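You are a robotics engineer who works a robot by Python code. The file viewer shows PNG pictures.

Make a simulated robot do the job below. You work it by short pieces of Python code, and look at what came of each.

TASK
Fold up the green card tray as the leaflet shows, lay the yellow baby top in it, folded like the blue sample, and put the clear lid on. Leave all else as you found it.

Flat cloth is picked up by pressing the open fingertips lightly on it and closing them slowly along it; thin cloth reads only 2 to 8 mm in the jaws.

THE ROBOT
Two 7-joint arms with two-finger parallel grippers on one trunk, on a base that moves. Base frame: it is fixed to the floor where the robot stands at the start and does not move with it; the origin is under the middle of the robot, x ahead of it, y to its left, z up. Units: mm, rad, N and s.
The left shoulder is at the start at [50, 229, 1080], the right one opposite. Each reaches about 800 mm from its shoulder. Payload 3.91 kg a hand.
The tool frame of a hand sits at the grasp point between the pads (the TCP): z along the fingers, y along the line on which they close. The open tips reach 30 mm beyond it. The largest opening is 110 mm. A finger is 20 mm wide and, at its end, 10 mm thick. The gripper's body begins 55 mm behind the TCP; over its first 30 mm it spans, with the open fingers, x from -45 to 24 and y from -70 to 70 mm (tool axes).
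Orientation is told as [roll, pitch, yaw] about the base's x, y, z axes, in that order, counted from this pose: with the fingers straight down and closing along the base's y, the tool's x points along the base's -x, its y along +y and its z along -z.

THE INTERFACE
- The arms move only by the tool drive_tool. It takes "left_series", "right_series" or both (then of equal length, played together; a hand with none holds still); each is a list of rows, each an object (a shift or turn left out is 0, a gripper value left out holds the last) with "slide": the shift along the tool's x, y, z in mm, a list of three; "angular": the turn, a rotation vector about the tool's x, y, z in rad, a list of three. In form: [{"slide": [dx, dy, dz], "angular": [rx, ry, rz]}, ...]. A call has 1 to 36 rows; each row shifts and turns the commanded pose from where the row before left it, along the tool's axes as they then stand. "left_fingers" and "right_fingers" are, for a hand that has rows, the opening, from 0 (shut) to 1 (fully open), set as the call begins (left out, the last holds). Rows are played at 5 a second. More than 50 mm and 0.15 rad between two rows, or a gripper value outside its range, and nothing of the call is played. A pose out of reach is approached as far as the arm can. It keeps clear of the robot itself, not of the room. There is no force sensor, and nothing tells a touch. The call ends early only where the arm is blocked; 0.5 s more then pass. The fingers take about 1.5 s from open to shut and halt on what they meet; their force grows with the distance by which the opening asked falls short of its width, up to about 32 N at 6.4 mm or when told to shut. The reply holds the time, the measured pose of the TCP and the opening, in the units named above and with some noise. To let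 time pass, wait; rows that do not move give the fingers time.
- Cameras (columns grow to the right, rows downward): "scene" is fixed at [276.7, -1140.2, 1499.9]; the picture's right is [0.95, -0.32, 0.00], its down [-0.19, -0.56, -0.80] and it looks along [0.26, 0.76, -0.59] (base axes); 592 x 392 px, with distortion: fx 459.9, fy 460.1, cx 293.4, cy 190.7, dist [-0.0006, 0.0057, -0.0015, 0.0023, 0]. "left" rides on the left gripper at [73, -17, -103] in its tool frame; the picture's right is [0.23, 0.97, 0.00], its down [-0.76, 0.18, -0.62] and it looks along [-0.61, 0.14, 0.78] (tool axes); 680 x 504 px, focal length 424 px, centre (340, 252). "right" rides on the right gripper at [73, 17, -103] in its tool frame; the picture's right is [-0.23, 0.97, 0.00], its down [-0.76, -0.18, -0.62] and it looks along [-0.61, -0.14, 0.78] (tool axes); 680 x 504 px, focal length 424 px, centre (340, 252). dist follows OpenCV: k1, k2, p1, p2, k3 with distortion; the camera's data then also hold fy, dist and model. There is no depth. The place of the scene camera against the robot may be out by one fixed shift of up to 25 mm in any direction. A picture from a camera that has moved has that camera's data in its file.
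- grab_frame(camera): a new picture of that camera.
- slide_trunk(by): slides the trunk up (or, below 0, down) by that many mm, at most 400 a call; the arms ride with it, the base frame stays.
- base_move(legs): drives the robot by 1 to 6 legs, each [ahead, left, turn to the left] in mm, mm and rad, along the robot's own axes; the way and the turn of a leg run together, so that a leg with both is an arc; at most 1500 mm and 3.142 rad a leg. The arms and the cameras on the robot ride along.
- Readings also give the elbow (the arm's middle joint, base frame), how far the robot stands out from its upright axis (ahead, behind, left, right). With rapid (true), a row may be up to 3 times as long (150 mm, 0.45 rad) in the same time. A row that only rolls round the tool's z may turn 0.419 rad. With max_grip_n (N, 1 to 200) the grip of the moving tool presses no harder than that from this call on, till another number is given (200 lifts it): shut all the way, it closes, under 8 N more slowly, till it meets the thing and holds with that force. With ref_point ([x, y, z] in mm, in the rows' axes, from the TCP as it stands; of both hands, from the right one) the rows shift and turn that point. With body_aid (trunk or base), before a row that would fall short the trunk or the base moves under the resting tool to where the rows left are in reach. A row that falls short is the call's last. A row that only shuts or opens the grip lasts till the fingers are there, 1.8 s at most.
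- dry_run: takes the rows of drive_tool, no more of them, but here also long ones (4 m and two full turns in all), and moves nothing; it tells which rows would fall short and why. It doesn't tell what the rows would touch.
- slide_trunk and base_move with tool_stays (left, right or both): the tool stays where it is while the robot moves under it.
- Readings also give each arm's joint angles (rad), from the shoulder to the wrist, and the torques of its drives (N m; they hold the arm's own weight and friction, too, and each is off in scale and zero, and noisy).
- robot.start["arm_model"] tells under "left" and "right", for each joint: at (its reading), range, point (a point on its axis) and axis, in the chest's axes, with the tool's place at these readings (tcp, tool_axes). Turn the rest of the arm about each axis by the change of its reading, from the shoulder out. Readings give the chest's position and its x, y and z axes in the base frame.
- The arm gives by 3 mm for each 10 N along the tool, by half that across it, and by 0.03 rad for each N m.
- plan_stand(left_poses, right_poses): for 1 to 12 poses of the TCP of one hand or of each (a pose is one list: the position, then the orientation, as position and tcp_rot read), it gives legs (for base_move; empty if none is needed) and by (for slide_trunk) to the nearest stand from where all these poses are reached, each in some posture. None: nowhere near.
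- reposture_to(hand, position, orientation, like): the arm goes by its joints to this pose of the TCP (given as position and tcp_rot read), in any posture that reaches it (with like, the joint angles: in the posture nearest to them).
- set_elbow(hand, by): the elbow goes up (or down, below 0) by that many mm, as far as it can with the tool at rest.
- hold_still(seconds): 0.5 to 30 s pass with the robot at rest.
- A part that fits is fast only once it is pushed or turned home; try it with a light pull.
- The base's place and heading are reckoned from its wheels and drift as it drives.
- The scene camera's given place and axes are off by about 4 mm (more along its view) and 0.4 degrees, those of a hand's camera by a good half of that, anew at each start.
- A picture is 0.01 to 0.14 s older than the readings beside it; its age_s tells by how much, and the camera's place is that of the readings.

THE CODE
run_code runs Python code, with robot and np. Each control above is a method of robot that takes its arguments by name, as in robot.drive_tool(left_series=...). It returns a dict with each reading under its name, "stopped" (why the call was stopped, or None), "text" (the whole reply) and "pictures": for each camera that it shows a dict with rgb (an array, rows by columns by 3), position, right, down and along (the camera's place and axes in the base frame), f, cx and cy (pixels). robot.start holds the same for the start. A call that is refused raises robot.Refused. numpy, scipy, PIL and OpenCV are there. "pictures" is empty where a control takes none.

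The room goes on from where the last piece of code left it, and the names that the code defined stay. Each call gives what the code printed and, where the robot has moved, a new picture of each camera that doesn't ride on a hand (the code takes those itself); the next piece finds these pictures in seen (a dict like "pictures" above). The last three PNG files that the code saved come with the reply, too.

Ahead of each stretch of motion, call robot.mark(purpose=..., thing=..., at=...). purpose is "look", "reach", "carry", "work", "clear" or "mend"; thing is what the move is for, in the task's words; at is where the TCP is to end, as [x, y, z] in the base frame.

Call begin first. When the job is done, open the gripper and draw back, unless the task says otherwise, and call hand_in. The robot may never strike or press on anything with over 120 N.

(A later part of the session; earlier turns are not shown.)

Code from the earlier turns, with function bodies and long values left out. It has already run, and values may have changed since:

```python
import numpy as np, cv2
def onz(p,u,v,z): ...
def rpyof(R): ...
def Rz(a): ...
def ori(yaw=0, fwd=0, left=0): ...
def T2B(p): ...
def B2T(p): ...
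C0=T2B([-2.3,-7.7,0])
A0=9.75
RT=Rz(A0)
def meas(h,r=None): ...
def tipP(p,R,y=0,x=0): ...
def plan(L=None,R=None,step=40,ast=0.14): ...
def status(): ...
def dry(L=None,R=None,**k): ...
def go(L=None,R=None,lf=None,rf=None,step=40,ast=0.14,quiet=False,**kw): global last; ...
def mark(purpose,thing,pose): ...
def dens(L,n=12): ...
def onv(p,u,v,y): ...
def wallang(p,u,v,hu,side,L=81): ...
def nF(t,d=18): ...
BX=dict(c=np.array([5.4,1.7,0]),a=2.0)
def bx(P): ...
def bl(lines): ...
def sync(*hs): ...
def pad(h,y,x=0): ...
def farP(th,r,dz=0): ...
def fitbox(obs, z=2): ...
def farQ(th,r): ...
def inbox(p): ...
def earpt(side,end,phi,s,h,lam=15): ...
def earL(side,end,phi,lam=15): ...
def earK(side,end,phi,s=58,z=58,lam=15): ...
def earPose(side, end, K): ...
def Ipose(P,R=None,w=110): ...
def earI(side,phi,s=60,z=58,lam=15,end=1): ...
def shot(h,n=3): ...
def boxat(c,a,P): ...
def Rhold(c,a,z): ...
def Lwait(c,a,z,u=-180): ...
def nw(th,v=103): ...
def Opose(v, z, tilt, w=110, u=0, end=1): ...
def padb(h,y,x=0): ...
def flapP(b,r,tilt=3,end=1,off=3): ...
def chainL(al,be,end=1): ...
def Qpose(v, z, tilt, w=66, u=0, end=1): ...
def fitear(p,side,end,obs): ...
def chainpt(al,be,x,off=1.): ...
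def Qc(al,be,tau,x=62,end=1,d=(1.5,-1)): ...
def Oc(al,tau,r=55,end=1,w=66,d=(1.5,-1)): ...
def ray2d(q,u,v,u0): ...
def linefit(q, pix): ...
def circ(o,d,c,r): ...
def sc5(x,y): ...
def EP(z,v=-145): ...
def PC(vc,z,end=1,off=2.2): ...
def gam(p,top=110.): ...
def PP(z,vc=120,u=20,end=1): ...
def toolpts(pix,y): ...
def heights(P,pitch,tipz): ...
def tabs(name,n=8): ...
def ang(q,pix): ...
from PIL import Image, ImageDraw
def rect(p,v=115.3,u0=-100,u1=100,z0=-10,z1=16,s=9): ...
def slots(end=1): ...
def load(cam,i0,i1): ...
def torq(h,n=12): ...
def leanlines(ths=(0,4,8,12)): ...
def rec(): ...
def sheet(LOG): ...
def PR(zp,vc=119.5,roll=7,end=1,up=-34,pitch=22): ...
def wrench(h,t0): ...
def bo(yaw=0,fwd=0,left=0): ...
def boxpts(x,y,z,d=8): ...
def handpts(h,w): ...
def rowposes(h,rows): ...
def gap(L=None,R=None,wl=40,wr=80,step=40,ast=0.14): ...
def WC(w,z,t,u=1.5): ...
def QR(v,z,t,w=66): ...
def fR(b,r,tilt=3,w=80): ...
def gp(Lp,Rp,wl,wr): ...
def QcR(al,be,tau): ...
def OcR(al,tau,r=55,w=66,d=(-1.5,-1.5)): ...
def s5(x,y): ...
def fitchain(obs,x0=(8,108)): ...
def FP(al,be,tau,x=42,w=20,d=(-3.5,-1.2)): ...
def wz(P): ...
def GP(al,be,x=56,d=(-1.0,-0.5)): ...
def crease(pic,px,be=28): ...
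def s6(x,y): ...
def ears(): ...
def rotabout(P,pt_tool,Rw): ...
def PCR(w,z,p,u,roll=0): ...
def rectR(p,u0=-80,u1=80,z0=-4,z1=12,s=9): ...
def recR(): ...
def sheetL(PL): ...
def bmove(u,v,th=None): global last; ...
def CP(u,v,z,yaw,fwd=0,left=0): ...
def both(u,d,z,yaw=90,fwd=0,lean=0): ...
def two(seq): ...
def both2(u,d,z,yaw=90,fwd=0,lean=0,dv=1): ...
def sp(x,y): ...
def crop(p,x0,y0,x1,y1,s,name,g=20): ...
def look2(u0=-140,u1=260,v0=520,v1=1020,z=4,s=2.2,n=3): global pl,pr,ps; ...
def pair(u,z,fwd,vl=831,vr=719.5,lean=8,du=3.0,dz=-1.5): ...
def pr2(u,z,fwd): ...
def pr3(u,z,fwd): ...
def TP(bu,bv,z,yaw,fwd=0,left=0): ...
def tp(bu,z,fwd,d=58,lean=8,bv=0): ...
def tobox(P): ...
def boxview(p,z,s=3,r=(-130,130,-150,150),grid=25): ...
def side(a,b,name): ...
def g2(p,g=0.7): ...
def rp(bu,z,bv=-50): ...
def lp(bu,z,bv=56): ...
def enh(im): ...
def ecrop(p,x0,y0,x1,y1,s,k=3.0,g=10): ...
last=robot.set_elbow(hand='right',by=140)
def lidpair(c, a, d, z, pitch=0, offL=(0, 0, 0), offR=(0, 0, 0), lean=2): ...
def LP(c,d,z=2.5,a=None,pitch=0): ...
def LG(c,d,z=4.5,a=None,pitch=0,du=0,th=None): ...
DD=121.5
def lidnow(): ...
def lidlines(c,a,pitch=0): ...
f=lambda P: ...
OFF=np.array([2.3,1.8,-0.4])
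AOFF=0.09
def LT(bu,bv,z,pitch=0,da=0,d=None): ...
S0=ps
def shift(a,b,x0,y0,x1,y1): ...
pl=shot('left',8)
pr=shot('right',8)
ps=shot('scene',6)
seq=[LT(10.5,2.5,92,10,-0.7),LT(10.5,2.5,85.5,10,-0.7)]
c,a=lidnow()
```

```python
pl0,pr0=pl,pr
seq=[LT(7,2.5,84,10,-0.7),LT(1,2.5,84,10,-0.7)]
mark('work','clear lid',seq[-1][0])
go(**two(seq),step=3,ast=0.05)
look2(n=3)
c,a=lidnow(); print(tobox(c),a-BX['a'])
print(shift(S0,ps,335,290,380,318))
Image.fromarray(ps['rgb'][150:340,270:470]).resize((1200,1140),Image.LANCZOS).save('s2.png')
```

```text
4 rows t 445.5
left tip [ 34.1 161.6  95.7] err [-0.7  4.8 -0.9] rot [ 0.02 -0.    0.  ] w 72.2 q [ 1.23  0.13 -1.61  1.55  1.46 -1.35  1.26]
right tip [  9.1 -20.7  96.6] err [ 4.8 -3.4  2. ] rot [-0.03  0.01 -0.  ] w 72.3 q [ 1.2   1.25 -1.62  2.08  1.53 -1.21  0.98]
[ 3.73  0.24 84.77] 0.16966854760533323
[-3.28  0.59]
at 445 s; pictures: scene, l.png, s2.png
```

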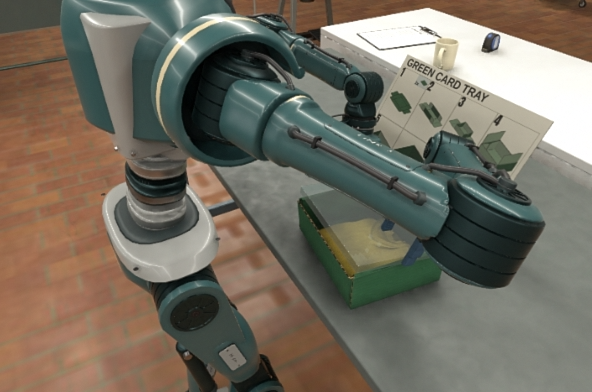

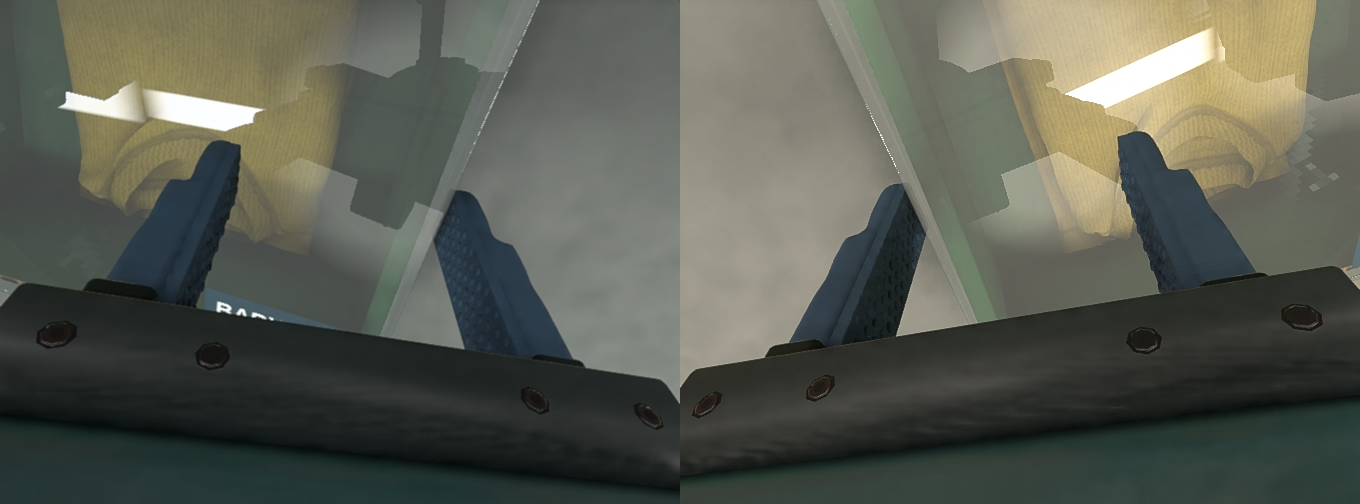

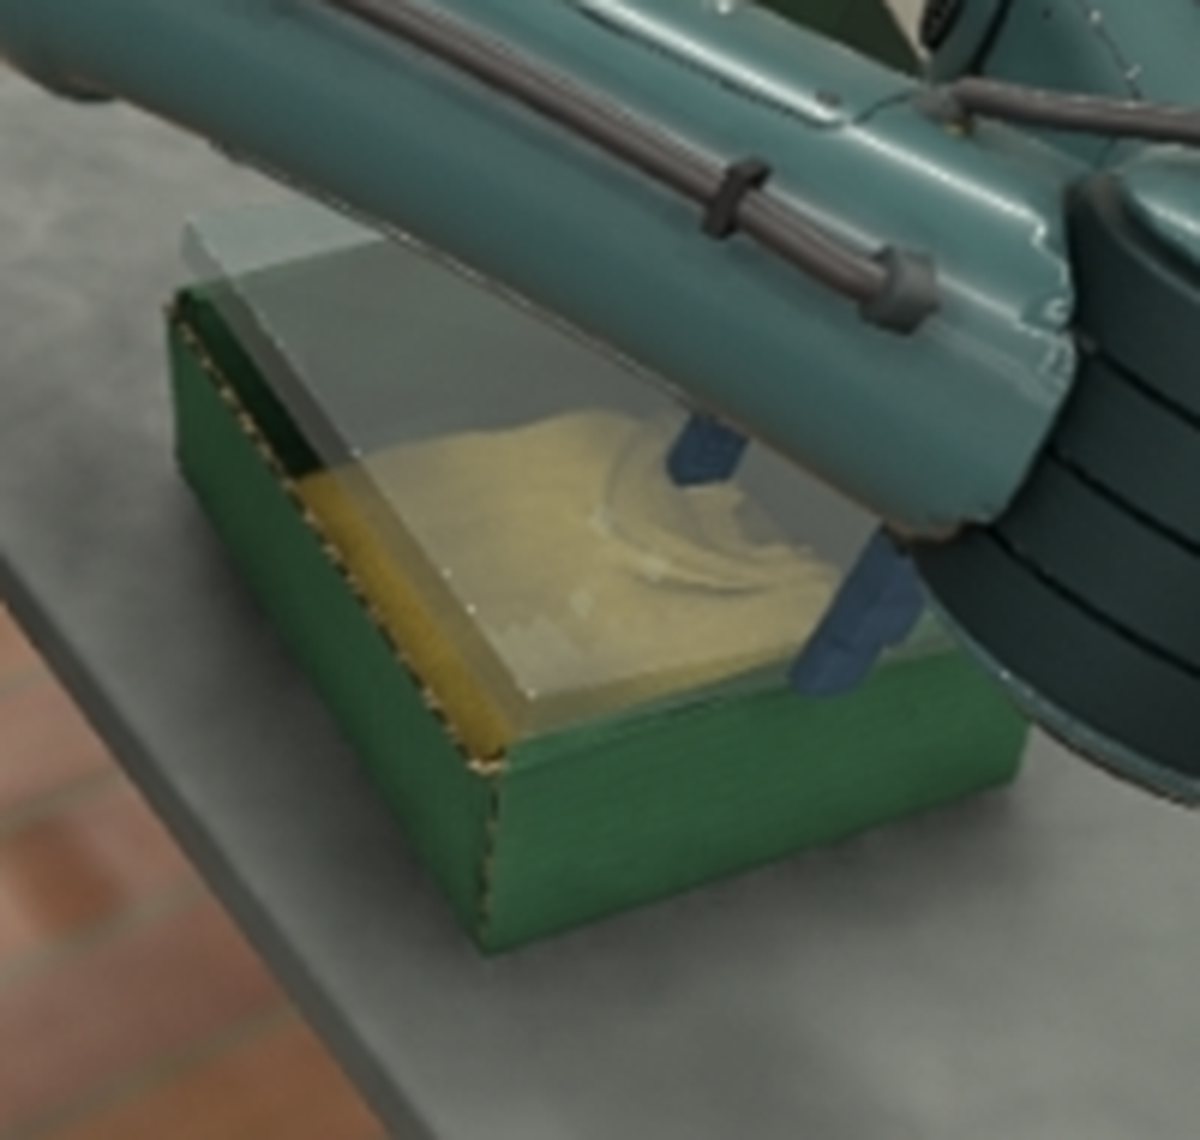

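```python
ps=shot('scene',8)
side(crop(ps,290,175,330,240,14,None,10),crop(ps,335,255,385,320,14,None,10),'s2.png')
crop(ps,400,235,460,295,14,'s3.png',10)
am=robot.start['arm_model']['right']
print(am)
print([k for k in last.keys()])
print({k:last[k] for k in last if 'stand' in k or 'chest' in k or 'elbow' in k or 'base' in k or 'trunk' in k})
```

```text
{'at': [1.76837, 0.35657, 1.2795, 1.94901, -1.82649, -1.70396, -2.34991], 'range': [[-1.15192, 2.96706], [-0.40143, 2.56563], [-2.56563, 2.56563], [0.03491, 2.51327], [-2.86234, 2.86234], [-2.00713, 2.00713], [-3.00197, 3.00197]], 'point': [[50.0, -164.6, 0.0], [50.0, -229.0, 0.0], [135.5, -261.5, 17.1], [327.2, -355.1, 61.4], [274.6, -436.0, 79.1], [132.5, -579.9, 106.2], [132.5, -579.9, 51.2]], 'axis': [[0.0, -1.0, 0.0], [0.1963, 0.0, -0.9805], [0.9189, -0.349, 0.184], [0.0898, -0.2692, -0.9589], [-0.6963, -0.7054, 0.1328], [-0.7117, 0.7025, 0.0], [0.0, -0.0001, -1.0]], 'slides': [False, False, False, False, False, False, False], 'tcp': [132.5, -579.9, -83.8], 'tool_axes': [[-1.0, -0.0001, 0.0], [-0.0001, 1.0, -0.0001], [0.0, -0.0001, -1.0]]}
['stopped', 'text', 't', 'left_position', 'left_tcp_rot', 'left_grip_width', 'left_joint angles', 'left_joint torques', 'left_elbow', 'right_position', 'right_tcp_rot', 'right_grip_width', 'right_joint angles', 'right_joint torques', 'right_elbow', "left joints allow a turn about the tool's z of", "right joints allow a turn about the tool's z of", 'trunk travel left (down, up)', 'robot x, y, heading', 'stands out', 'chest position', 'chest axes', 'pictures']
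{'left_elbow': [590.3, -99.8, 1160.5], 'right_elbow': [544.9, -883.8, 1220.5], 'trunk travel left (down, up)': [-482.0, 21.0], 'stands out': [444.0, 295.0, 300.0, 580.0], 'chest position': [299.4, -403.9, 1262.0], 'chest axes': [[0.9843, 0.1767, -0.0001], [-0.1767, 0.9843, 0.0], [0.0001, 0.0, 1.0]]}
at 445 s; pictures: s2.png, s3.png
```

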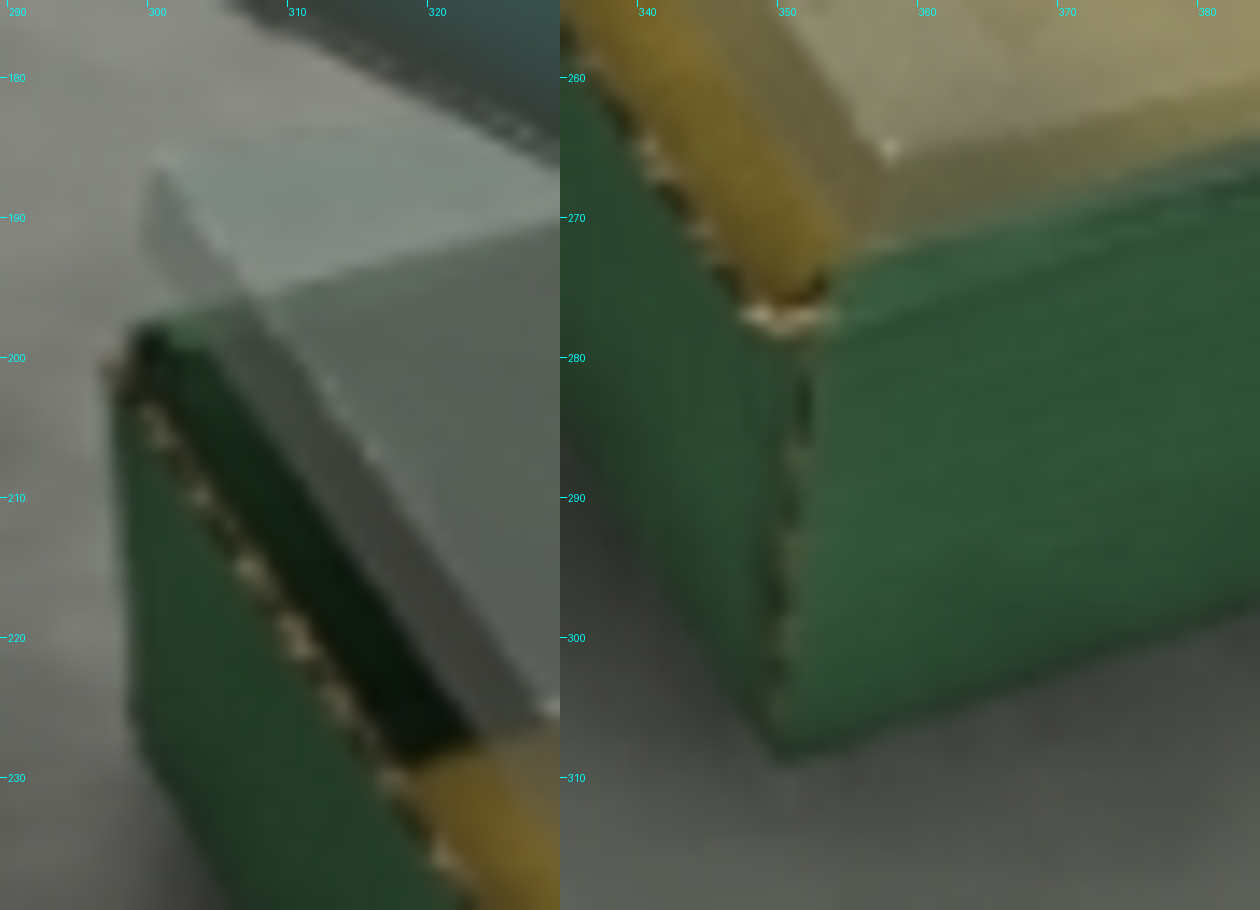

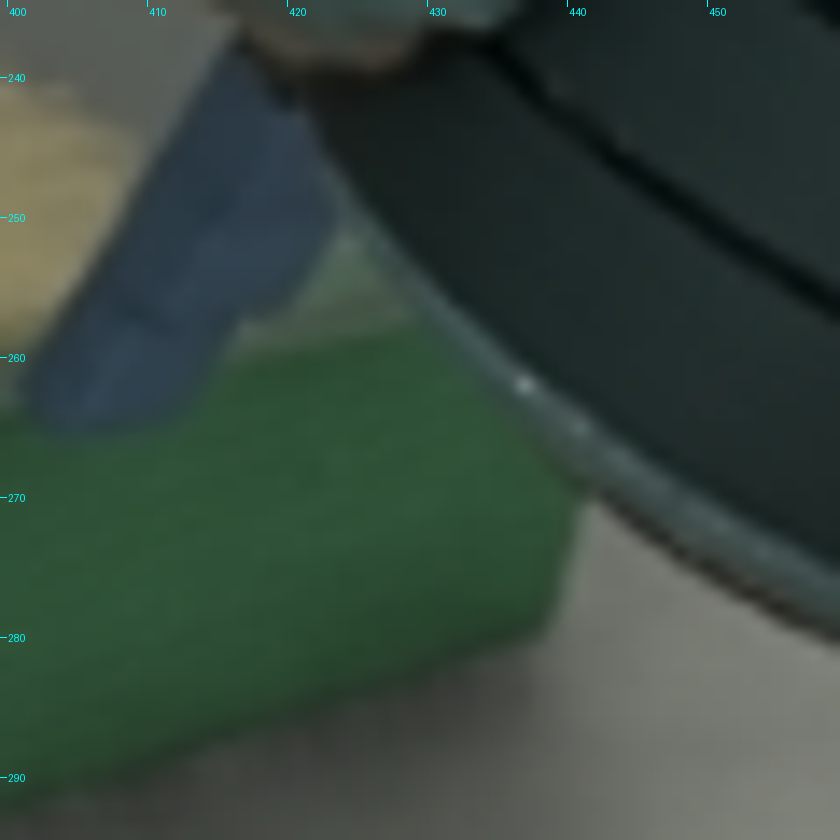

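```python
so=np.array([6.1,15.2,0])
def sb(px,z): return (tobox(onz(ps,px[0],px[1],z))-so).round(1)
for nm,px,z in [('NR bottom',(350,309),0),('NL bottom',(298.8,227),0),('FR bottom',(438.3,280),0),('NR top',(348.6,277.9),83),('NL top',(296.8,201.2),83),('rollR near',(353.5,277.5),86),('lid NR top',(358.3,265.8),110),('lid NL top',(300.7,185.8),110),('lid NR bot',(357,272),93.5),('lid NL bot',(299.5,191.5),93.5)]:
    print(nm,sb(px,z))
c,a=lidnow()
for L in lidlines(c,a,5): print(np.array([tobox(x) for x in L[:4]]).round(1).tolist())
pts=np.array(am['point']); print(np.linalg.norm(pts[3]-pts[1]),np.linalg.norm(pts[5]-pts[3]),np.linalg.norm(pts[5]-np.array(am['tcp'])))
print(B2T(last['chest position']),B2T(last['left_elbow']),B2T(last['right_elbow']),A0)
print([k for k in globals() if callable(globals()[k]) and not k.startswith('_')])
```

```text
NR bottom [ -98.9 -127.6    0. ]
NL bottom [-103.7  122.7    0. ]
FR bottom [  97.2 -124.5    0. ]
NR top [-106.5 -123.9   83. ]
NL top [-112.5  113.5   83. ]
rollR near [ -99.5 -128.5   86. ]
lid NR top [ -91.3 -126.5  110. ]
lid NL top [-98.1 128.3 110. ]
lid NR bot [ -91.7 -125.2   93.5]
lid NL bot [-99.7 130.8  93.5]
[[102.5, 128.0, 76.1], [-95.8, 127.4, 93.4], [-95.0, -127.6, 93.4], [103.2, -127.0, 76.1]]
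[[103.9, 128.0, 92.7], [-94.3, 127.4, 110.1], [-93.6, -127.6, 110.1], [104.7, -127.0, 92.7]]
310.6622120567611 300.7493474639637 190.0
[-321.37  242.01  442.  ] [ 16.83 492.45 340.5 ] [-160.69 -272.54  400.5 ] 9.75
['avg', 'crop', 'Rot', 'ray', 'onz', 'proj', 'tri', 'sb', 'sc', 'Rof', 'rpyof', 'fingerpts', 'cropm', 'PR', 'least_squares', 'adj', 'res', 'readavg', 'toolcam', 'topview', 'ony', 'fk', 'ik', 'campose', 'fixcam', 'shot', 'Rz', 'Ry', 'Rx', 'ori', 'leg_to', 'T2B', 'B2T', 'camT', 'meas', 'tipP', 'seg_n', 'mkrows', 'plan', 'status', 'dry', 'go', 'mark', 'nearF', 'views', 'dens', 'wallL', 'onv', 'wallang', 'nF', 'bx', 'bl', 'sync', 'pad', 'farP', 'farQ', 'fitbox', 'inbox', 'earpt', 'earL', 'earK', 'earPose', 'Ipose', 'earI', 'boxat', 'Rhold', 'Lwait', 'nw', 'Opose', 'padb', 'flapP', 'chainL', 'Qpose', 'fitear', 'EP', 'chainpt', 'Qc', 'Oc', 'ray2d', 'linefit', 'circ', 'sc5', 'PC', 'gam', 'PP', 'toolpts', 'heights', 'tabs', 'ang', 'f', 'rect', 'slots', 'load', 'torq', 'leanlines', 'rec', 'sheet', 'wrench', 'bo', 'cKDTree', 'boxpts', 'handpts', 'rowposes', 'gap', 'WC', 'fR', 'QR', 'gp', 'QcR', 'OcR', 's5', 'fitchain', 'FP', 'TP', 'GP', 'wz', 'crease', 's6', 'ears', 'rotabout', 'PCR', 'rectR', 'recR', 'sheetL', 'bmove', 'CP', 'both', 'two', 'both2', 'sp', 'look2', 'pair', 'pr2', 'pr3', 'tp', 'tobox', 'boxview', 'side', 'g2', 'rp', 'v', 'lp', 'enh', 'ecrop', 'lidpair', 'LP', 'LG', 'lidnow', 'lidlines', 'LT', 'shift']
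at 445 s; pictures: none, as the robot has not moved
```

```python
TC=np.array([-3.,0.]); TA=1.0   # tray now, in the old tray frame
def WP(side_,d,z,lean,bv=30):
    # finger-side contact: centre of the rounded tip (10 mm behind the end) at distance d+10 from the tray's middle, height z
    M=Rz(BX['a']+TA); c=bx([TC[0],TC[1],0])
    R=M@ori(0,-side_*lean,0); p=c+M@np.array([side_*(d+10),bv,z])
    return (p-20*R[:,2],R)
rest=LT(3,2.0,77.5,10,-0.2); rel=LT(3,2.0,77.5,10,-0.2,d=136); up=LT(3,2.0,112,10,-0.2,d=138)
Ls=[rest[0],rel[0],up[0],WP(-1,118,128,18,45),WP(-1,114,50,18)]
Rs=[rest[1],rel[1],up[1],WP(1,122,130,20,10),WP(1,114,42,20)]
dry(Ls,Rs); print(gap(Ls,Rs,70,70))
```

```text
11 rows
left hand would fall short: row 9, 10, 11 (row 9: the arm would meet the robot's body; short by 28.0 mm and 0.087 rad; no clear posture reaches the last pose from here; it does with the base -71.0 mm ahead and 71.0 to the left; it does with the tool turned by [-0.367, 0.349, -0.122] rad about the base axes; with body_aid the robot looks for a place from which the rows are in reach)
[75, 104, 108, 67, 50, 40, 89, 151, 174, 171, 168]
at 445 s; pictures: scene
```

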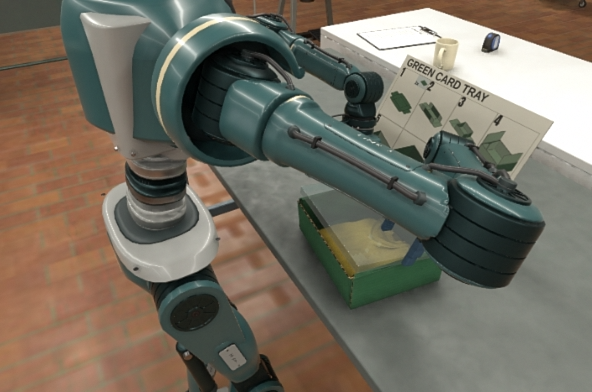

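```python
mark('carry','clear lid',rest[0])
go(**two([rest]),step=3)
look2(n=2); c,a=lidnow(); print(tobox(c),a-BX['a'])
S1=ps
mark('clear','clear lid',up[0])
go(**two([(rel[0]+(5,),rel[1]+(5,)),up]),step=20)
look2(n=3)
print(shift(S1,ps,335,290,380,318))
Image.fromarray(ps['rgb'][150:340,270:470]).resize((1200,1140),Image.LANCZOS).save('s2.png')
```

```text
3 rows t 446.5
left tip [ 36.  161.3  90.6] err [-0.1  5.   0.5] rot [ 0.02 -0.    0.  ] w 72.1 q [ 1.22  0.12 -1.61  1.54  1.45 -1.34  1.27]
right tip [  9.9 -19.   90.3] err [ 3.  -0.9  2.2] rot [-0.02  0.01 -0.  ] w 72.2 q [ 1.19  1.24 -1.62  2.06  1.53 -1.2   0.96]
[ 4.94  1.08 79.08] -0.2528454462701202
5 rows t 447.9
left tip [ 35.3 170.5 124.4] err [-3.1 -1.4 -0.4] rot [-0.  0.  0.] w 70.3 q [ 1.27  0.18 -1.57  1.62  1.5  -1.37  1.29]
right tip [  7.7 -29.3 124.6] err [3.1 4.6 1.9] rot [-0.01  0.   -0.  ] w 70.1 q [ 1.23  1.31 -1.57  2.1   1.61 -1.27  0.92]
[-0.02  0.01]
at 448 s; pictures: scene, l.png, s2.png
```

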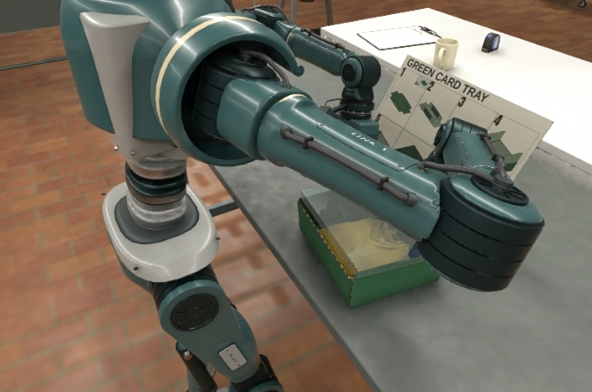

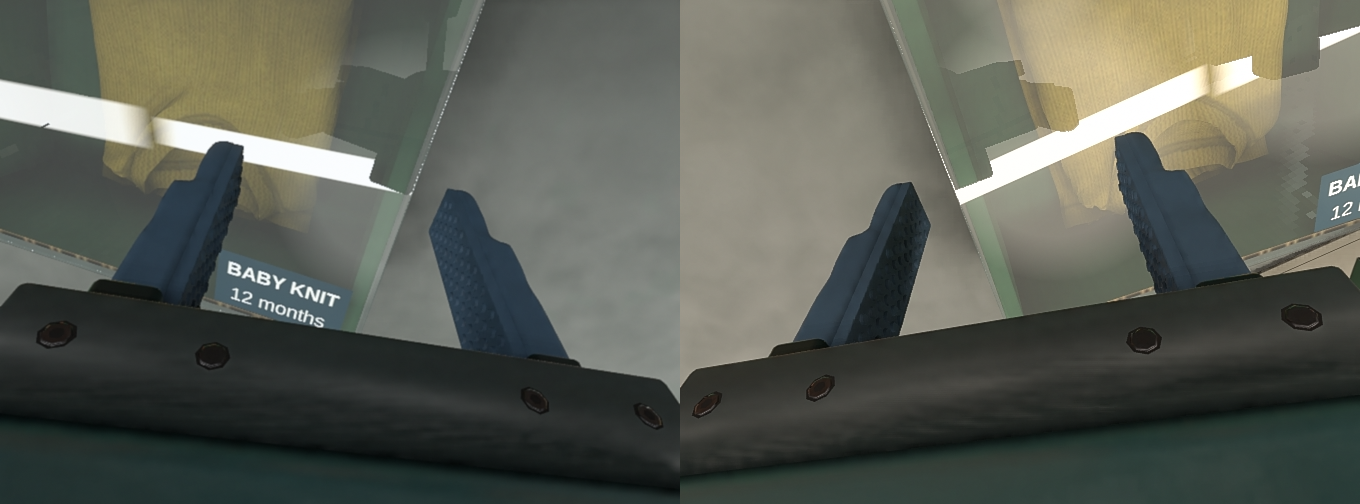

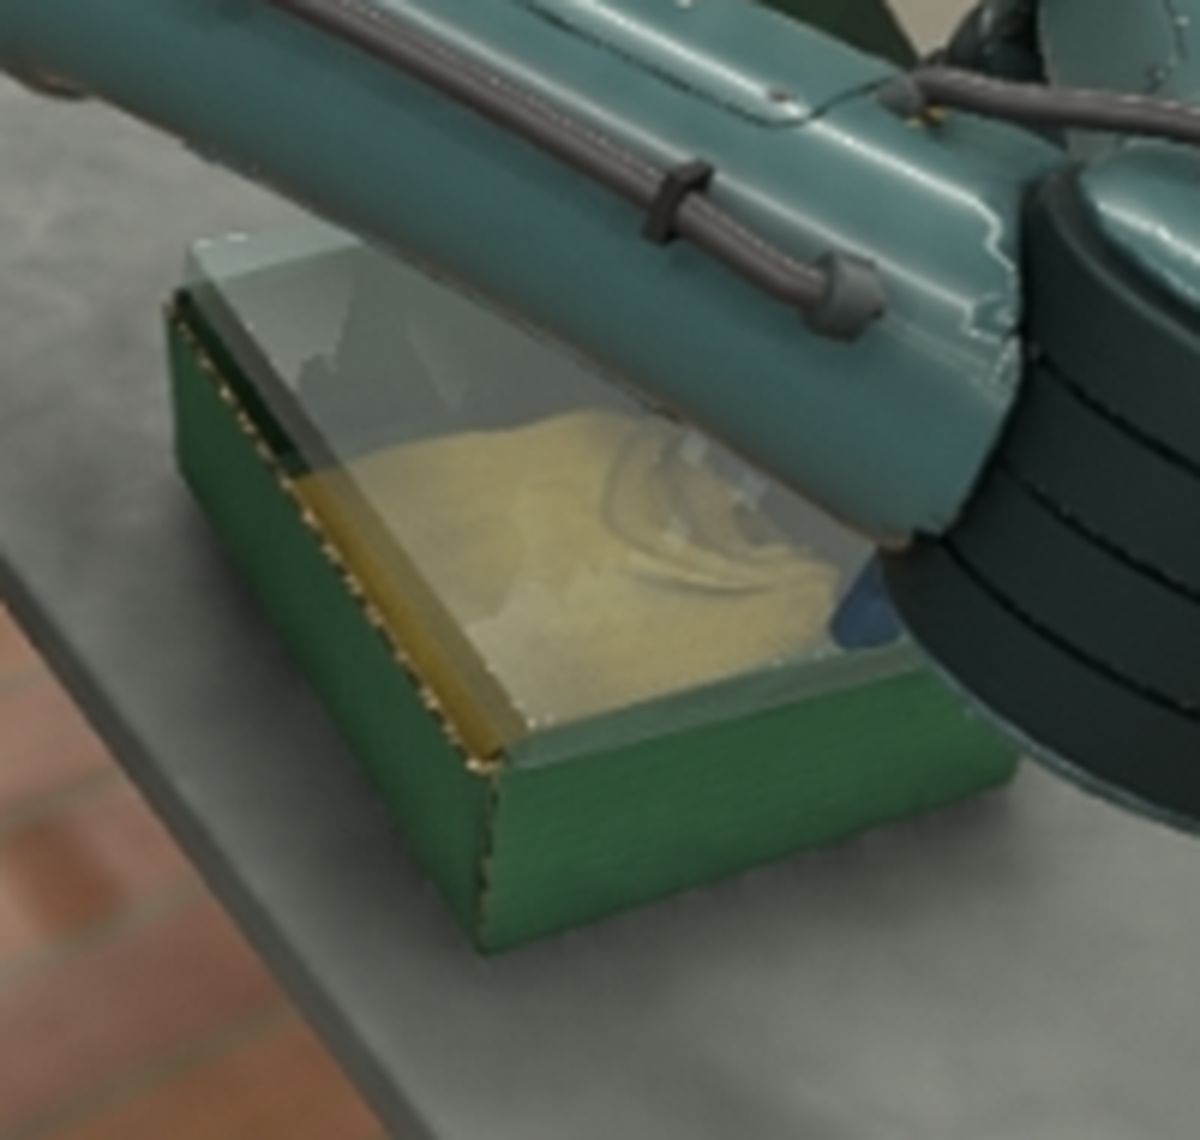

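```python
print(RT, C0)
def PB(P): return list(T2B(P[0]).round(1))+list(np.round(rpyof(RT@P[1]),4))
print(PB(meas('left')), last['left_position'], last['left_tcp_rot'])
for bv in (0,30,60):
    Lp=[WP(-1,118,128,18,bv),WP(-1,114,50,18,bv),WP(-1,92,50,18,bv)]
    Rp=[WP(1,122,130,20,bv),WP(1,114,42,20,bv),WP(1,94,42,-2,bv)]
    r=robot.plan_stand(left_poses=[[float(x) for x in PB(p)] for p in Lp],right_poses=[[float(x) for x in PB(p)] for p in Rp]); print(bv,r['text'])
```

```text
[[ 0.99 -0.17  0.  ]
 [ 0.17  0.99  0.  ]
 [ 0.    0.    1.  ]] [ 657.11 -587.99  820.  ]
[np.float64(668.0), np.float64(-407.3), np.float64(973.2), np.float64(-0.221), np.float64(0.175), np.float64(0.02)] [668.0, -407.3, 973.2] [-0.221, 0.175, 0.02]
0 legs: [[-75.0, -225.0, 0.0], [0.0, 0.0, 0.524]]
by: -100.0
30 legs: [[-75.0, -150.0, 0.0], [0.0, 0.0, 0.524]]
by: -100.0
60 legs: [[-75.0, -150.0, 0.0], [0.0, 0.0, 0.524]]
by: -100.0
at 448 s; pictures: scene
```

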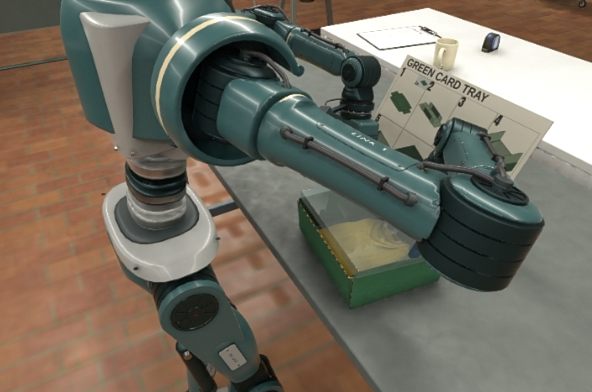

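```python
def NP(d,z,lean=22,bv=30,yaw=90,w=110):
    # pad-side tip of the nearer finger at distance d before the tray's middle, height z
    M=Rz(BX['a']+TA); c=bx([TC[0],TC[1],0]); R=M@ori(yaw,lean,0)
    s=-np.sign(R[:,1]@M[:,0])
    return tipP(c+M@np.array([-d,bv,z]),R,y=s*w/2)
for yaw in (90,-90):
  for bv in (30,60):
    Ls=[NP(122,120,22,bv,yaw),NP(116,58,22,bv,yaw),NP(92,58,22,bv,yaw),NP(92,44,22,bv,yaw)]
    Rs=[WP(1,122,130,20,bv),WP(1,114,42,20,bv),WP(1,94,42,20,bv),WP(1,94,42,-2,bv)]
    print(yaw,bv,'cam dir',Ls[0][1][:,0].round(2)); dry(Ls,Rs); print(gap(Ls,Rs,110,70))
```

```text
90 30 cam dir [-0.13 -0.99 -0.  ]
16 rows
left hand would fall short: row 12 (row 12: joint 6, 7 at its end (1 is at the shoulder); short by 8.0 mm and 0.087 rad; another posture of the arm reaches the last pose; with body_aid the robot looks for a place from which the rows are in reach)
[75, 57, 43, 38, 29, 26, 31, 43, 67, 72, 68, 70, 52, 42, 1, 2]
90 60 cam dir [-0.13 -0.99 -0.  ]
16 rows
left hand would fall short: row 12 (row 12: joint 6, 7 at its end (1 is at the shoulder); short by 8.0 mm and 0.105 rad; another posture of the arm reaches the last pose; with body_aid the robot looks for a place from which the rows are in reach)
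[74, 55, 41, 36, 26, 23, 28, 41, 67, 72, 68, 70, 52, 42, 1, 2]
-90 30 cam dir [ 0.13  0.99 -0.  ]
17 rows
every row is in reach
[74, 46, 34, 27, 17, 26, 26, 26, 53, 58, 67, 66, 70, 52, 42, 1, 1]
-90 60 cam dir [ 0.13  0.99 -0.  ]
17 rows
every row is in reach
[75, 48, 32, 30, 19, 23, 24, 19, 38, 65, 72, 69, 70, 52, 42, 1, 1]
at 448 s; pictures: scene
```

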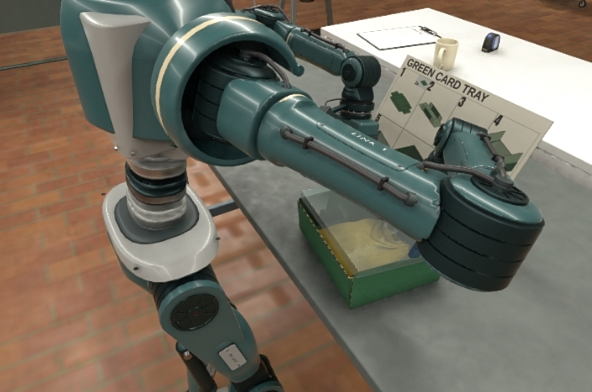

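```python
def NP(d,z,lean=22,bv=30,w=110,tl=0):
    M=Rz(BX['a']+TA); c=bx([TC[0],TC[1],0]); R=M@ori(-90,lean,-tl)
    s=-np.sign(R[:,1]@M[:,0])
    p=c+M@np.array([-d,bv,z])
    return (p-R@np.array([0,s*w/2,30.]),R)
for bvL,bvR,w,lean,tl in ((50,20,110,22,20),(50,20,90,26,20),(50,20,90,26,0),(40,10,80,28,15),(50,20,100,24,25)):
    Ls=[NP(122,120,lean,bvL,w,tl),NP(116,58,lean,bvL,w,tl),NP(92,58,lean,bvL,w,tl),NP(92,44,lean,bvL,w,tl)]
    Rs=[WP(1,122,130,20,bvR),WP(1,114,42,20,bvR),WP(1,94,42,20,bvR),WP(1,94,42,-2,bvR)]
    print(bvL,bvR,w,lean,tl,Ls[0][1][:,2].round(2),Ls[0][1][:,1].round(2)); dry(Ls,Rs); print(gap(Ls,Rs,w,100))
```

```text
50 20 110 22 20 [ 0.31 -0.38 -0.87] [ 0.92 -0.12  0.37]
17 rows
every row is in reach
[63, 56, 46, 47, 42, 54, 60, 58, 60, 62, 69, 66, 70, 52, 42, 1, 1]
50 20 90 26 20 [ 0.36 -0.39 -0.84] [ 0.89 -0.12  0.44]
17 rows
every row is in reach
[73, 55, 48, 46, 48, 60, 65, 63, 71, 76, 89, 88, 91, 74, 65, 24, 12]
50 20 90 26 0 [ 0.43 -0.06 -0.9 ] [ 0.89 -0.12  0.44]
17 rows
every row is in reach
[72, 51, 41, 36, 30, 42, 45, 44, 65, 71, 87, 88, 92, 75, 65, 25, 12]
40 10 80 28 15 [ 0.42 -0.31 -0.85] [ 0.88 -0.11  0.47]
17 rows
every row is in reach
[78, 55, 48, 44, 47, 60, 65, 63, 75, 82, 99, 99, 101, 86, 76, 36, 24]
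50 20 100 24 25 [ 0.31 -0.47 -0.83] [ 0.91 -0.12  0.41]
18 rows
every row is in reach
[68, 58, 47, 50, 43, 56, 65, 66, 65, 62, 74, 70, 74, 61, 49, 44, 9, 2]
at 448 s; pictures: scene
```

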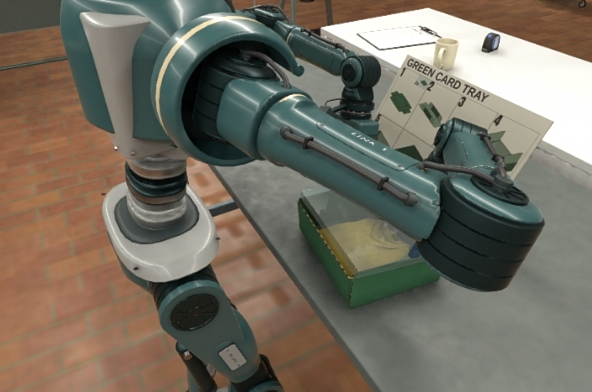

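```python
for bvL,bvR,w,lean,tl,z in ((30,15,70,34,0,63),(30,15,80,30,0,62),(40,20,80,30,0,62),(40,20,80,30,10,62)):
    Ls=[NP(124,120,lean,bvL,w,tl),NP(118,z,lean,bvL,w,tl),NP(92,z,lean,bvL,w,tl),NP(92,z-18,lean,bvL,w,tl)]
    Rs=[WP(1,122,130,20,bvR),WP(1,114,42,20,bvR),WP(1,94,42,20,bvR),WP(1,94,42,0,bvR)]
    print(bvL,bvR,w,lean,tl,Ls[0][1][:,2].round(2),Ls[0][1][:,1].round(2)); dry(Ls,Rs); print(gap(Ls,Rs,w,70))
# lowest finger points over the tray along the way
def clearcheck(h,seq,w):
    W,a,n=plan(**{'L' if h=='left' else 'R':seq}); A=handpts(h,w)
    out=[]
    for p,R in rowposes(h,a[h+'_series']):
        Q=np.array([tobox(x) for x in (p+A@R.T)]); Q[:,0]-=TC[0]
        m=(Q[:,0]>-110)&(Q[:,0]<112)&(abs(Q[:,1])<131)
        out.append(int((Q[m,2]-(95-Q[m,0]*0.085)).min()) if m.any() else None)
    return out
w,lean,bvL,bvR,z=80,30,30,15,62
print(clearcheck('left',[NP(124,120,lean,bvL,w),NP(118,z,lean,bvL,w)],w)); print(clearcheck('right',[WP(1,122,130,20,bvR),WP(1,114,42,20,bvR)],70))
```

```text
30 15 70 34 0 [ 0.55 -0.07 -0.83] [ 0.82 -0.11  0.56]
17 rows
left hand would fall short: row 12, 13, 14, 15 (row 12: the arm would meet the robot's body; short by 12.0 mm and 0.14 rad; another posture of the arm reaches the last pose; with body_aid the robot looks for a place from which the rows are in reach)
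[77, 48, 43, 34, 33, 47, 50, 56, 83, 93, 111, 115, 117, 102, 91, 50, 43]
30 15 80 30 0 [ 0.5  -0.06 -0.87] [ 0.86 -0.11  0.5 ]
17 rows
left hand would fall short: row 13, 14, 15 (row 13: the arm would meet the robot's body; short by 11.0 mm and 0.14 rad; another posture of the arm reaches the last pose; with body_aid the robot looks for a place from which the rows are in reach)
[78, 49, 41, 33, 30, 43, 45, 49, 75, 83, 100, 102, 105, 89, 79, 39, 31]
40 20 80 30 0 [ 0.5  -0.06 -0.87] [ 0.86 -0.11  0.5 ]
17 rows
left hand would fall short: row 13, 14, 15 (row 13: the arm would meet the robot's body; short by 10.0 mm and 0.14 rad; another posture of the arm reaches the last pose; with body_aid the robot looks for a place from which the rows are in reach)
[78, 49, 42, 34, 30, 43, 46, 50, 75, 83, 100, 102, 105, 89, 79, 39, 31]
40 20 80 30 10 [ 0.47 -0.24 -0.85] [ 0.86 -0.11  0.5 ]
17 rows
left hand would fall short: row 13 (row 13: the arm would meet the robot's body; short by 10.0 mm and 0.14 rad; another posture of the arm reaches the last pose; with body_aid the robot looks for a place from which the rows are in reach)
[79, 51, 45, 37, 39, 53, 56, 56, 77, 86, 101, 103, 105, 89, 79, 39, 31]
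[36, 25, 27, 29, 26, 22, 20, 17, 14, 14, 16, 56, 60, 31, 2]
[20, 23, 27, 31, 165, 135, 104, -49]
at 448 s; pictures: scene
```

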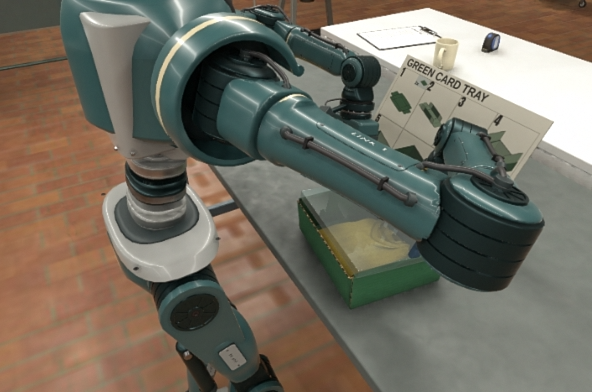

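```python
w,lean,bvL,bvR,tl=88,26,45,25,8
N=lambda d,z: NP(d,z,lean,bvL,w,tl)
Ls=[N(122,126),N(117,68)]; Rs=[WP(1,122,134,20,bvR),WP(1,115,42,20,bvR)]
W_,a_,n_=plan(Ls+[N(92,63),N(92,45)],Rs+[WP(1,94,42,20,bvR),WP(1,94,42,0,bvR)])
t=robot.dry_run(**a_)['text']; print(t); print(gap(Ls,Rs,w,70),clearcheck('left',Ls,w))
if 'every row' in t:
    mark('reach','green card tray long walls',Ls[-1])
    go(Ls,Rs,lf=w,step=30)
    look2(n=3); print(shift(S1,ps,335,290,380,318))
```

```text
every row is in reach
[82, 57, 43, 47, 36, 45, 52, 49, 47, 67, 94, 106, 105, 103, 102] [38, 37, 28, 30, 30, 28, 25, 23, 20, 20, 22, 60, 64, 35, 7]
15 rows t 451.4
left tip [-58.6 125.1  89.4] err [-3.3 -0.1  2.1] rot [-0.01  0.   -0.  ] w 88.5 q [ 1.44 -0.22 -2.06  2.    0.78 -1.38  0.7 ]
right tip [142.1  83.   32.9] err [2.8 2.9 0.2] rot [-0.    0.01 -0.01] w 70.1 q [ 1.23  0.46 -1.66  1.17  1.65 -1.46  0.83]
[-0.07 -0.12]
at 451 s; pictures: scene, l.png
```

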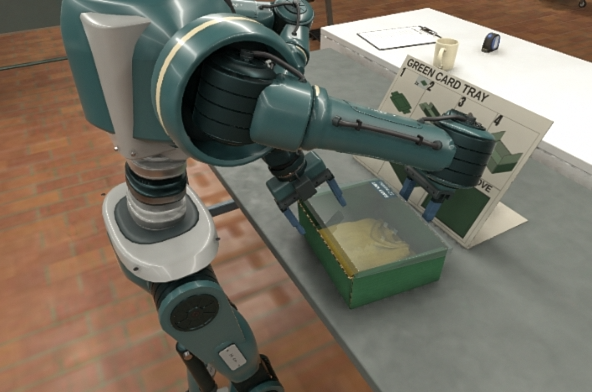

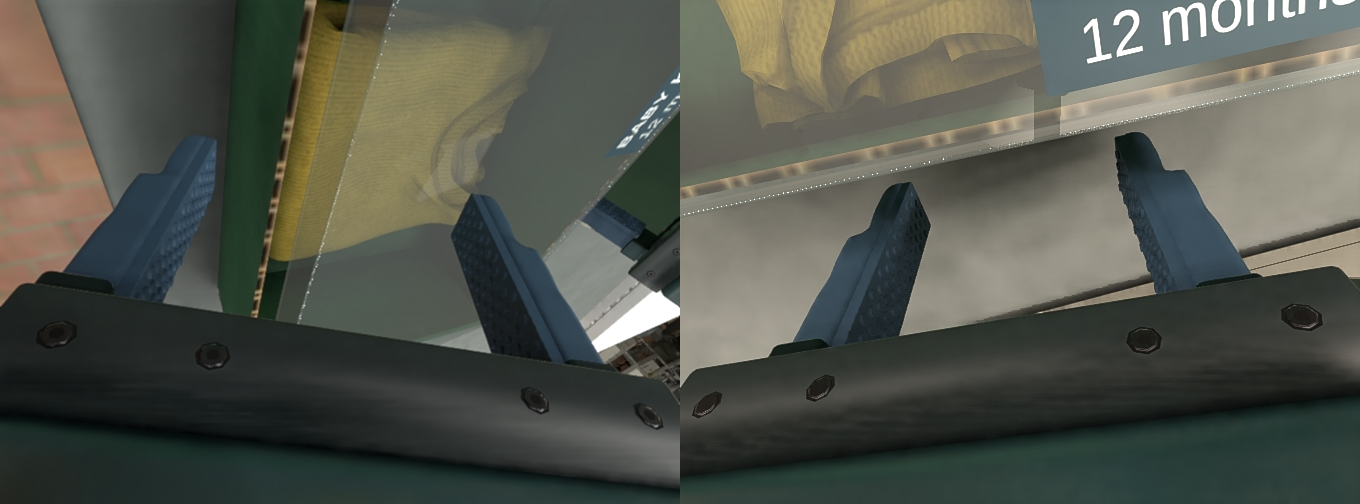

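```python
def tt(P): return ((tobox(P)-np.r_[TC,0])@Rz(TA))
def m_(p,px,z): return tt(onz(p,px[0],px[1],z)).round(1)
for nm,p,pts,z in [('near wall outer',pl,[(309,0),(250,318)],83),('near wall inner',pl,[(318,0),(259,318)],83),('near base',pl,[(239,0),(219,285)],0),('skirt bot',pl,[(350,0),(278,322)],86),('lid top near',pl,[(396,0),(301,325)],102.7),('far wall top',pr,[(0,192),(680,36)],83),('lid far top',pr,[(0,214),(680,73)],86.5)]:
    print(nm,[m_(p,q,z).tolist() for q in pts])
def hands():
    p,R=meas('left'); s=-np.sign(R[:,1]@Rz(BX['a'])[:,0]); ww=last['left_grip_width']
    print('L outer',tt(p+R@np.array([0,s*ww/2,30])).round(1),'inner',tt(p+R@np.array([0,-s*ww/2,30])).round(1))
    p,R=meas('right'); print('R tip centres',[tt(p+R@np.array([0,y,20])).round(1).tolist() for y in (-40,40)],'lean',np.degrees(np.arcsin(-R[:,2]@Rz(BX['a']+TA)[:,0])).round(1))
hands()
side(crop(pl,200,0,420,330,3,None),crop(pr,0,0,680,260,1,None),'s2.png')
crop(ps,280,160,470,320,6,'s3.png',10)
```

```text
near wall outer [[-103.3, 102.3, 83.0], [-108.0, -35.6, 83.0]]
near wall inner [[-101.0, 102.5, 83.0], [-103.4, -37.5, 83.0]]
near base [[-96.6, 72.2, 0.0], [-101.2, -118.1, 0.0]]
skirt bot [[-93.9, 104.2, 86.0], [-94.6, -40.2, 86.0]]
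lid top near [[-92.3, 110.5, 102.7], [-92.4, -18.3, 102.7]]
far wall top [[100.3, -48.5, 83.0], [101.6, 108.1, 83.0]]
lid far top [[105.3, -47.8, 86.5], [108.3, 106.0, 86.5]]
L outer [-120.5   44.3   70. ] inner [-41.   44.2 108.8]
R tip centres [[127.0, -11.8, 42.4], [127.5, 68.2, 42.1]] lean 20.4
at 451 s; pictures: s2.png, s3.png
```

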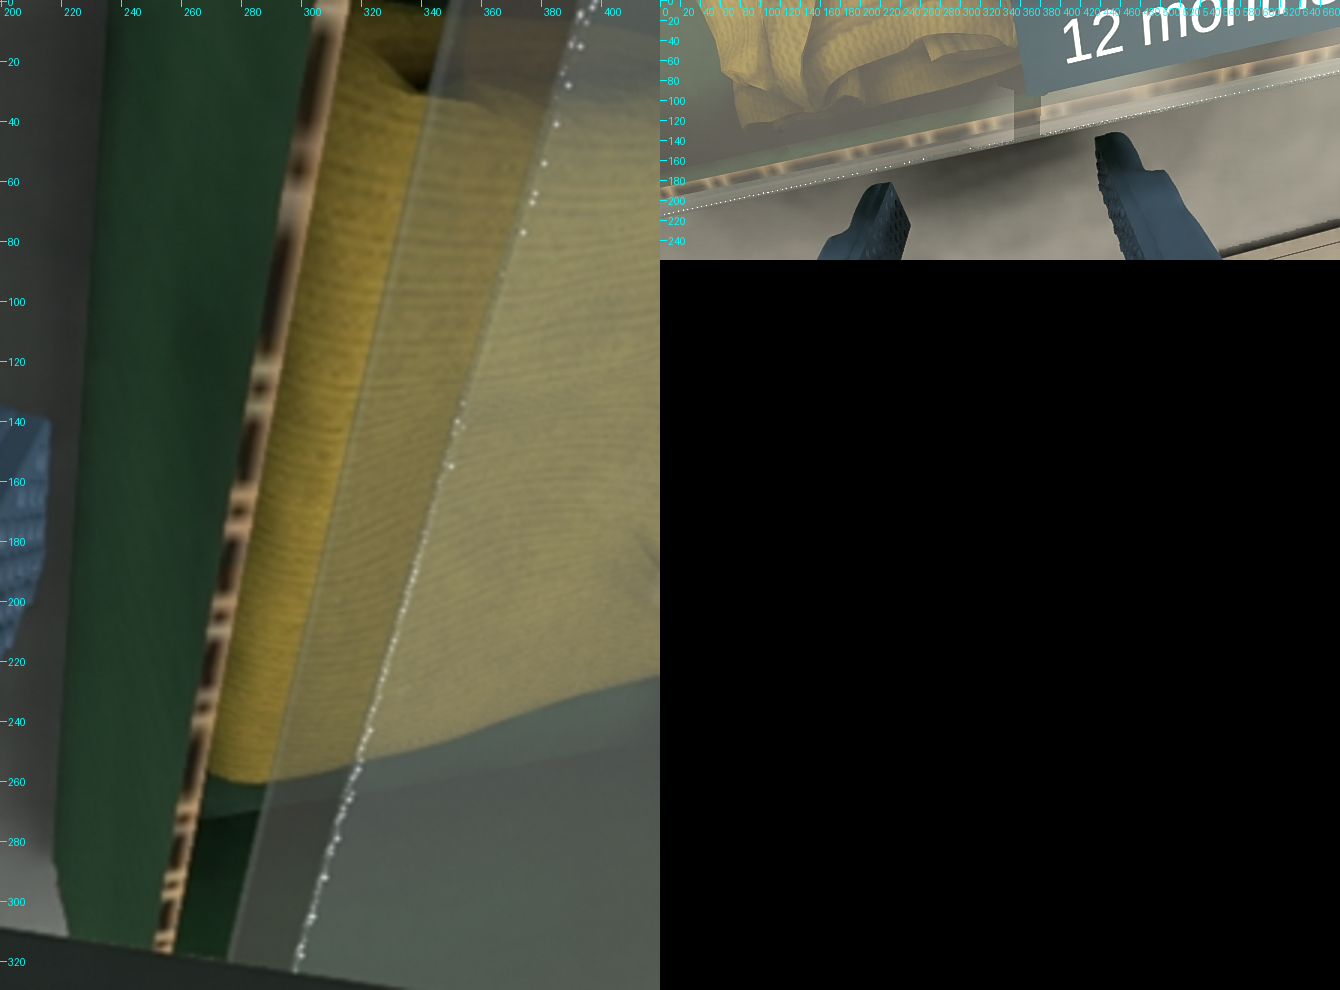

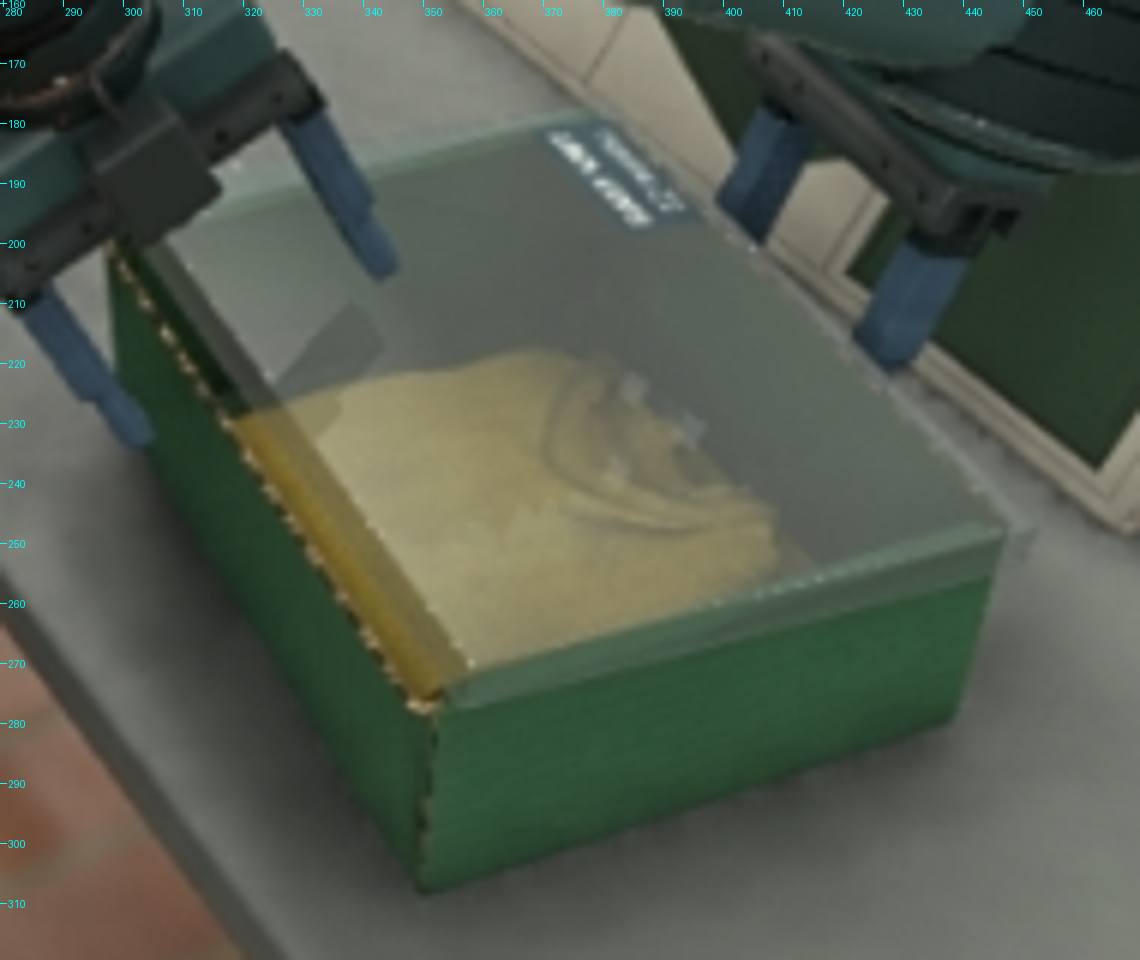

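```python
tl0,tr0=np.array(last['left_joint torques']),np.array(last['right_joint torques'])
Ls=[N(106,62)+(6,),N(93,62)+(3,)]; Rs=[WP(1,98,42,16,bvR)+(9,),WP(1,95,42,15,bvR)+(1,)]
mark('work','green card tray long walls',Ls[-1])
go(Ls,Rs)
look2(n=3); print(shift(S1,ps,335,290,380,318)); hands(); print(wrench('left',tl0),wrench('right',tr0))
crop(ps,280,160,470,320,6,'s3.png',10)
```

```text
8 rows t 453.3
left tip [-38.9 123.   81.4] err [-7.1  0.8  0.2] rot [-0.    0.01 -0.01] w 89.0 q [ 1.45 -0.18 -2.06  1.95  0.79 -1.31  0.64]
right tip [126.1  85.5  34.3] err [5.5 3.  2. ] rot [-0.   -0.   -0.01] w 70.2 q [ 1.23  0.55 -1.68  1.38  1.55 -1.38  0.98]
[0.03 0.01]
L outer [-101.2   44.8   62.4] inner [-20.7  44.5 100.3]
R tip centres [[109.8, -11.3, 44.1], [110.4, 68.7, 43.8]] lean 14.8
[-6.8 -1.2 -4.2] [ 8.2 -0.8 -1.1]
at 453 s; pictures: scene, l.png, s3.png
```

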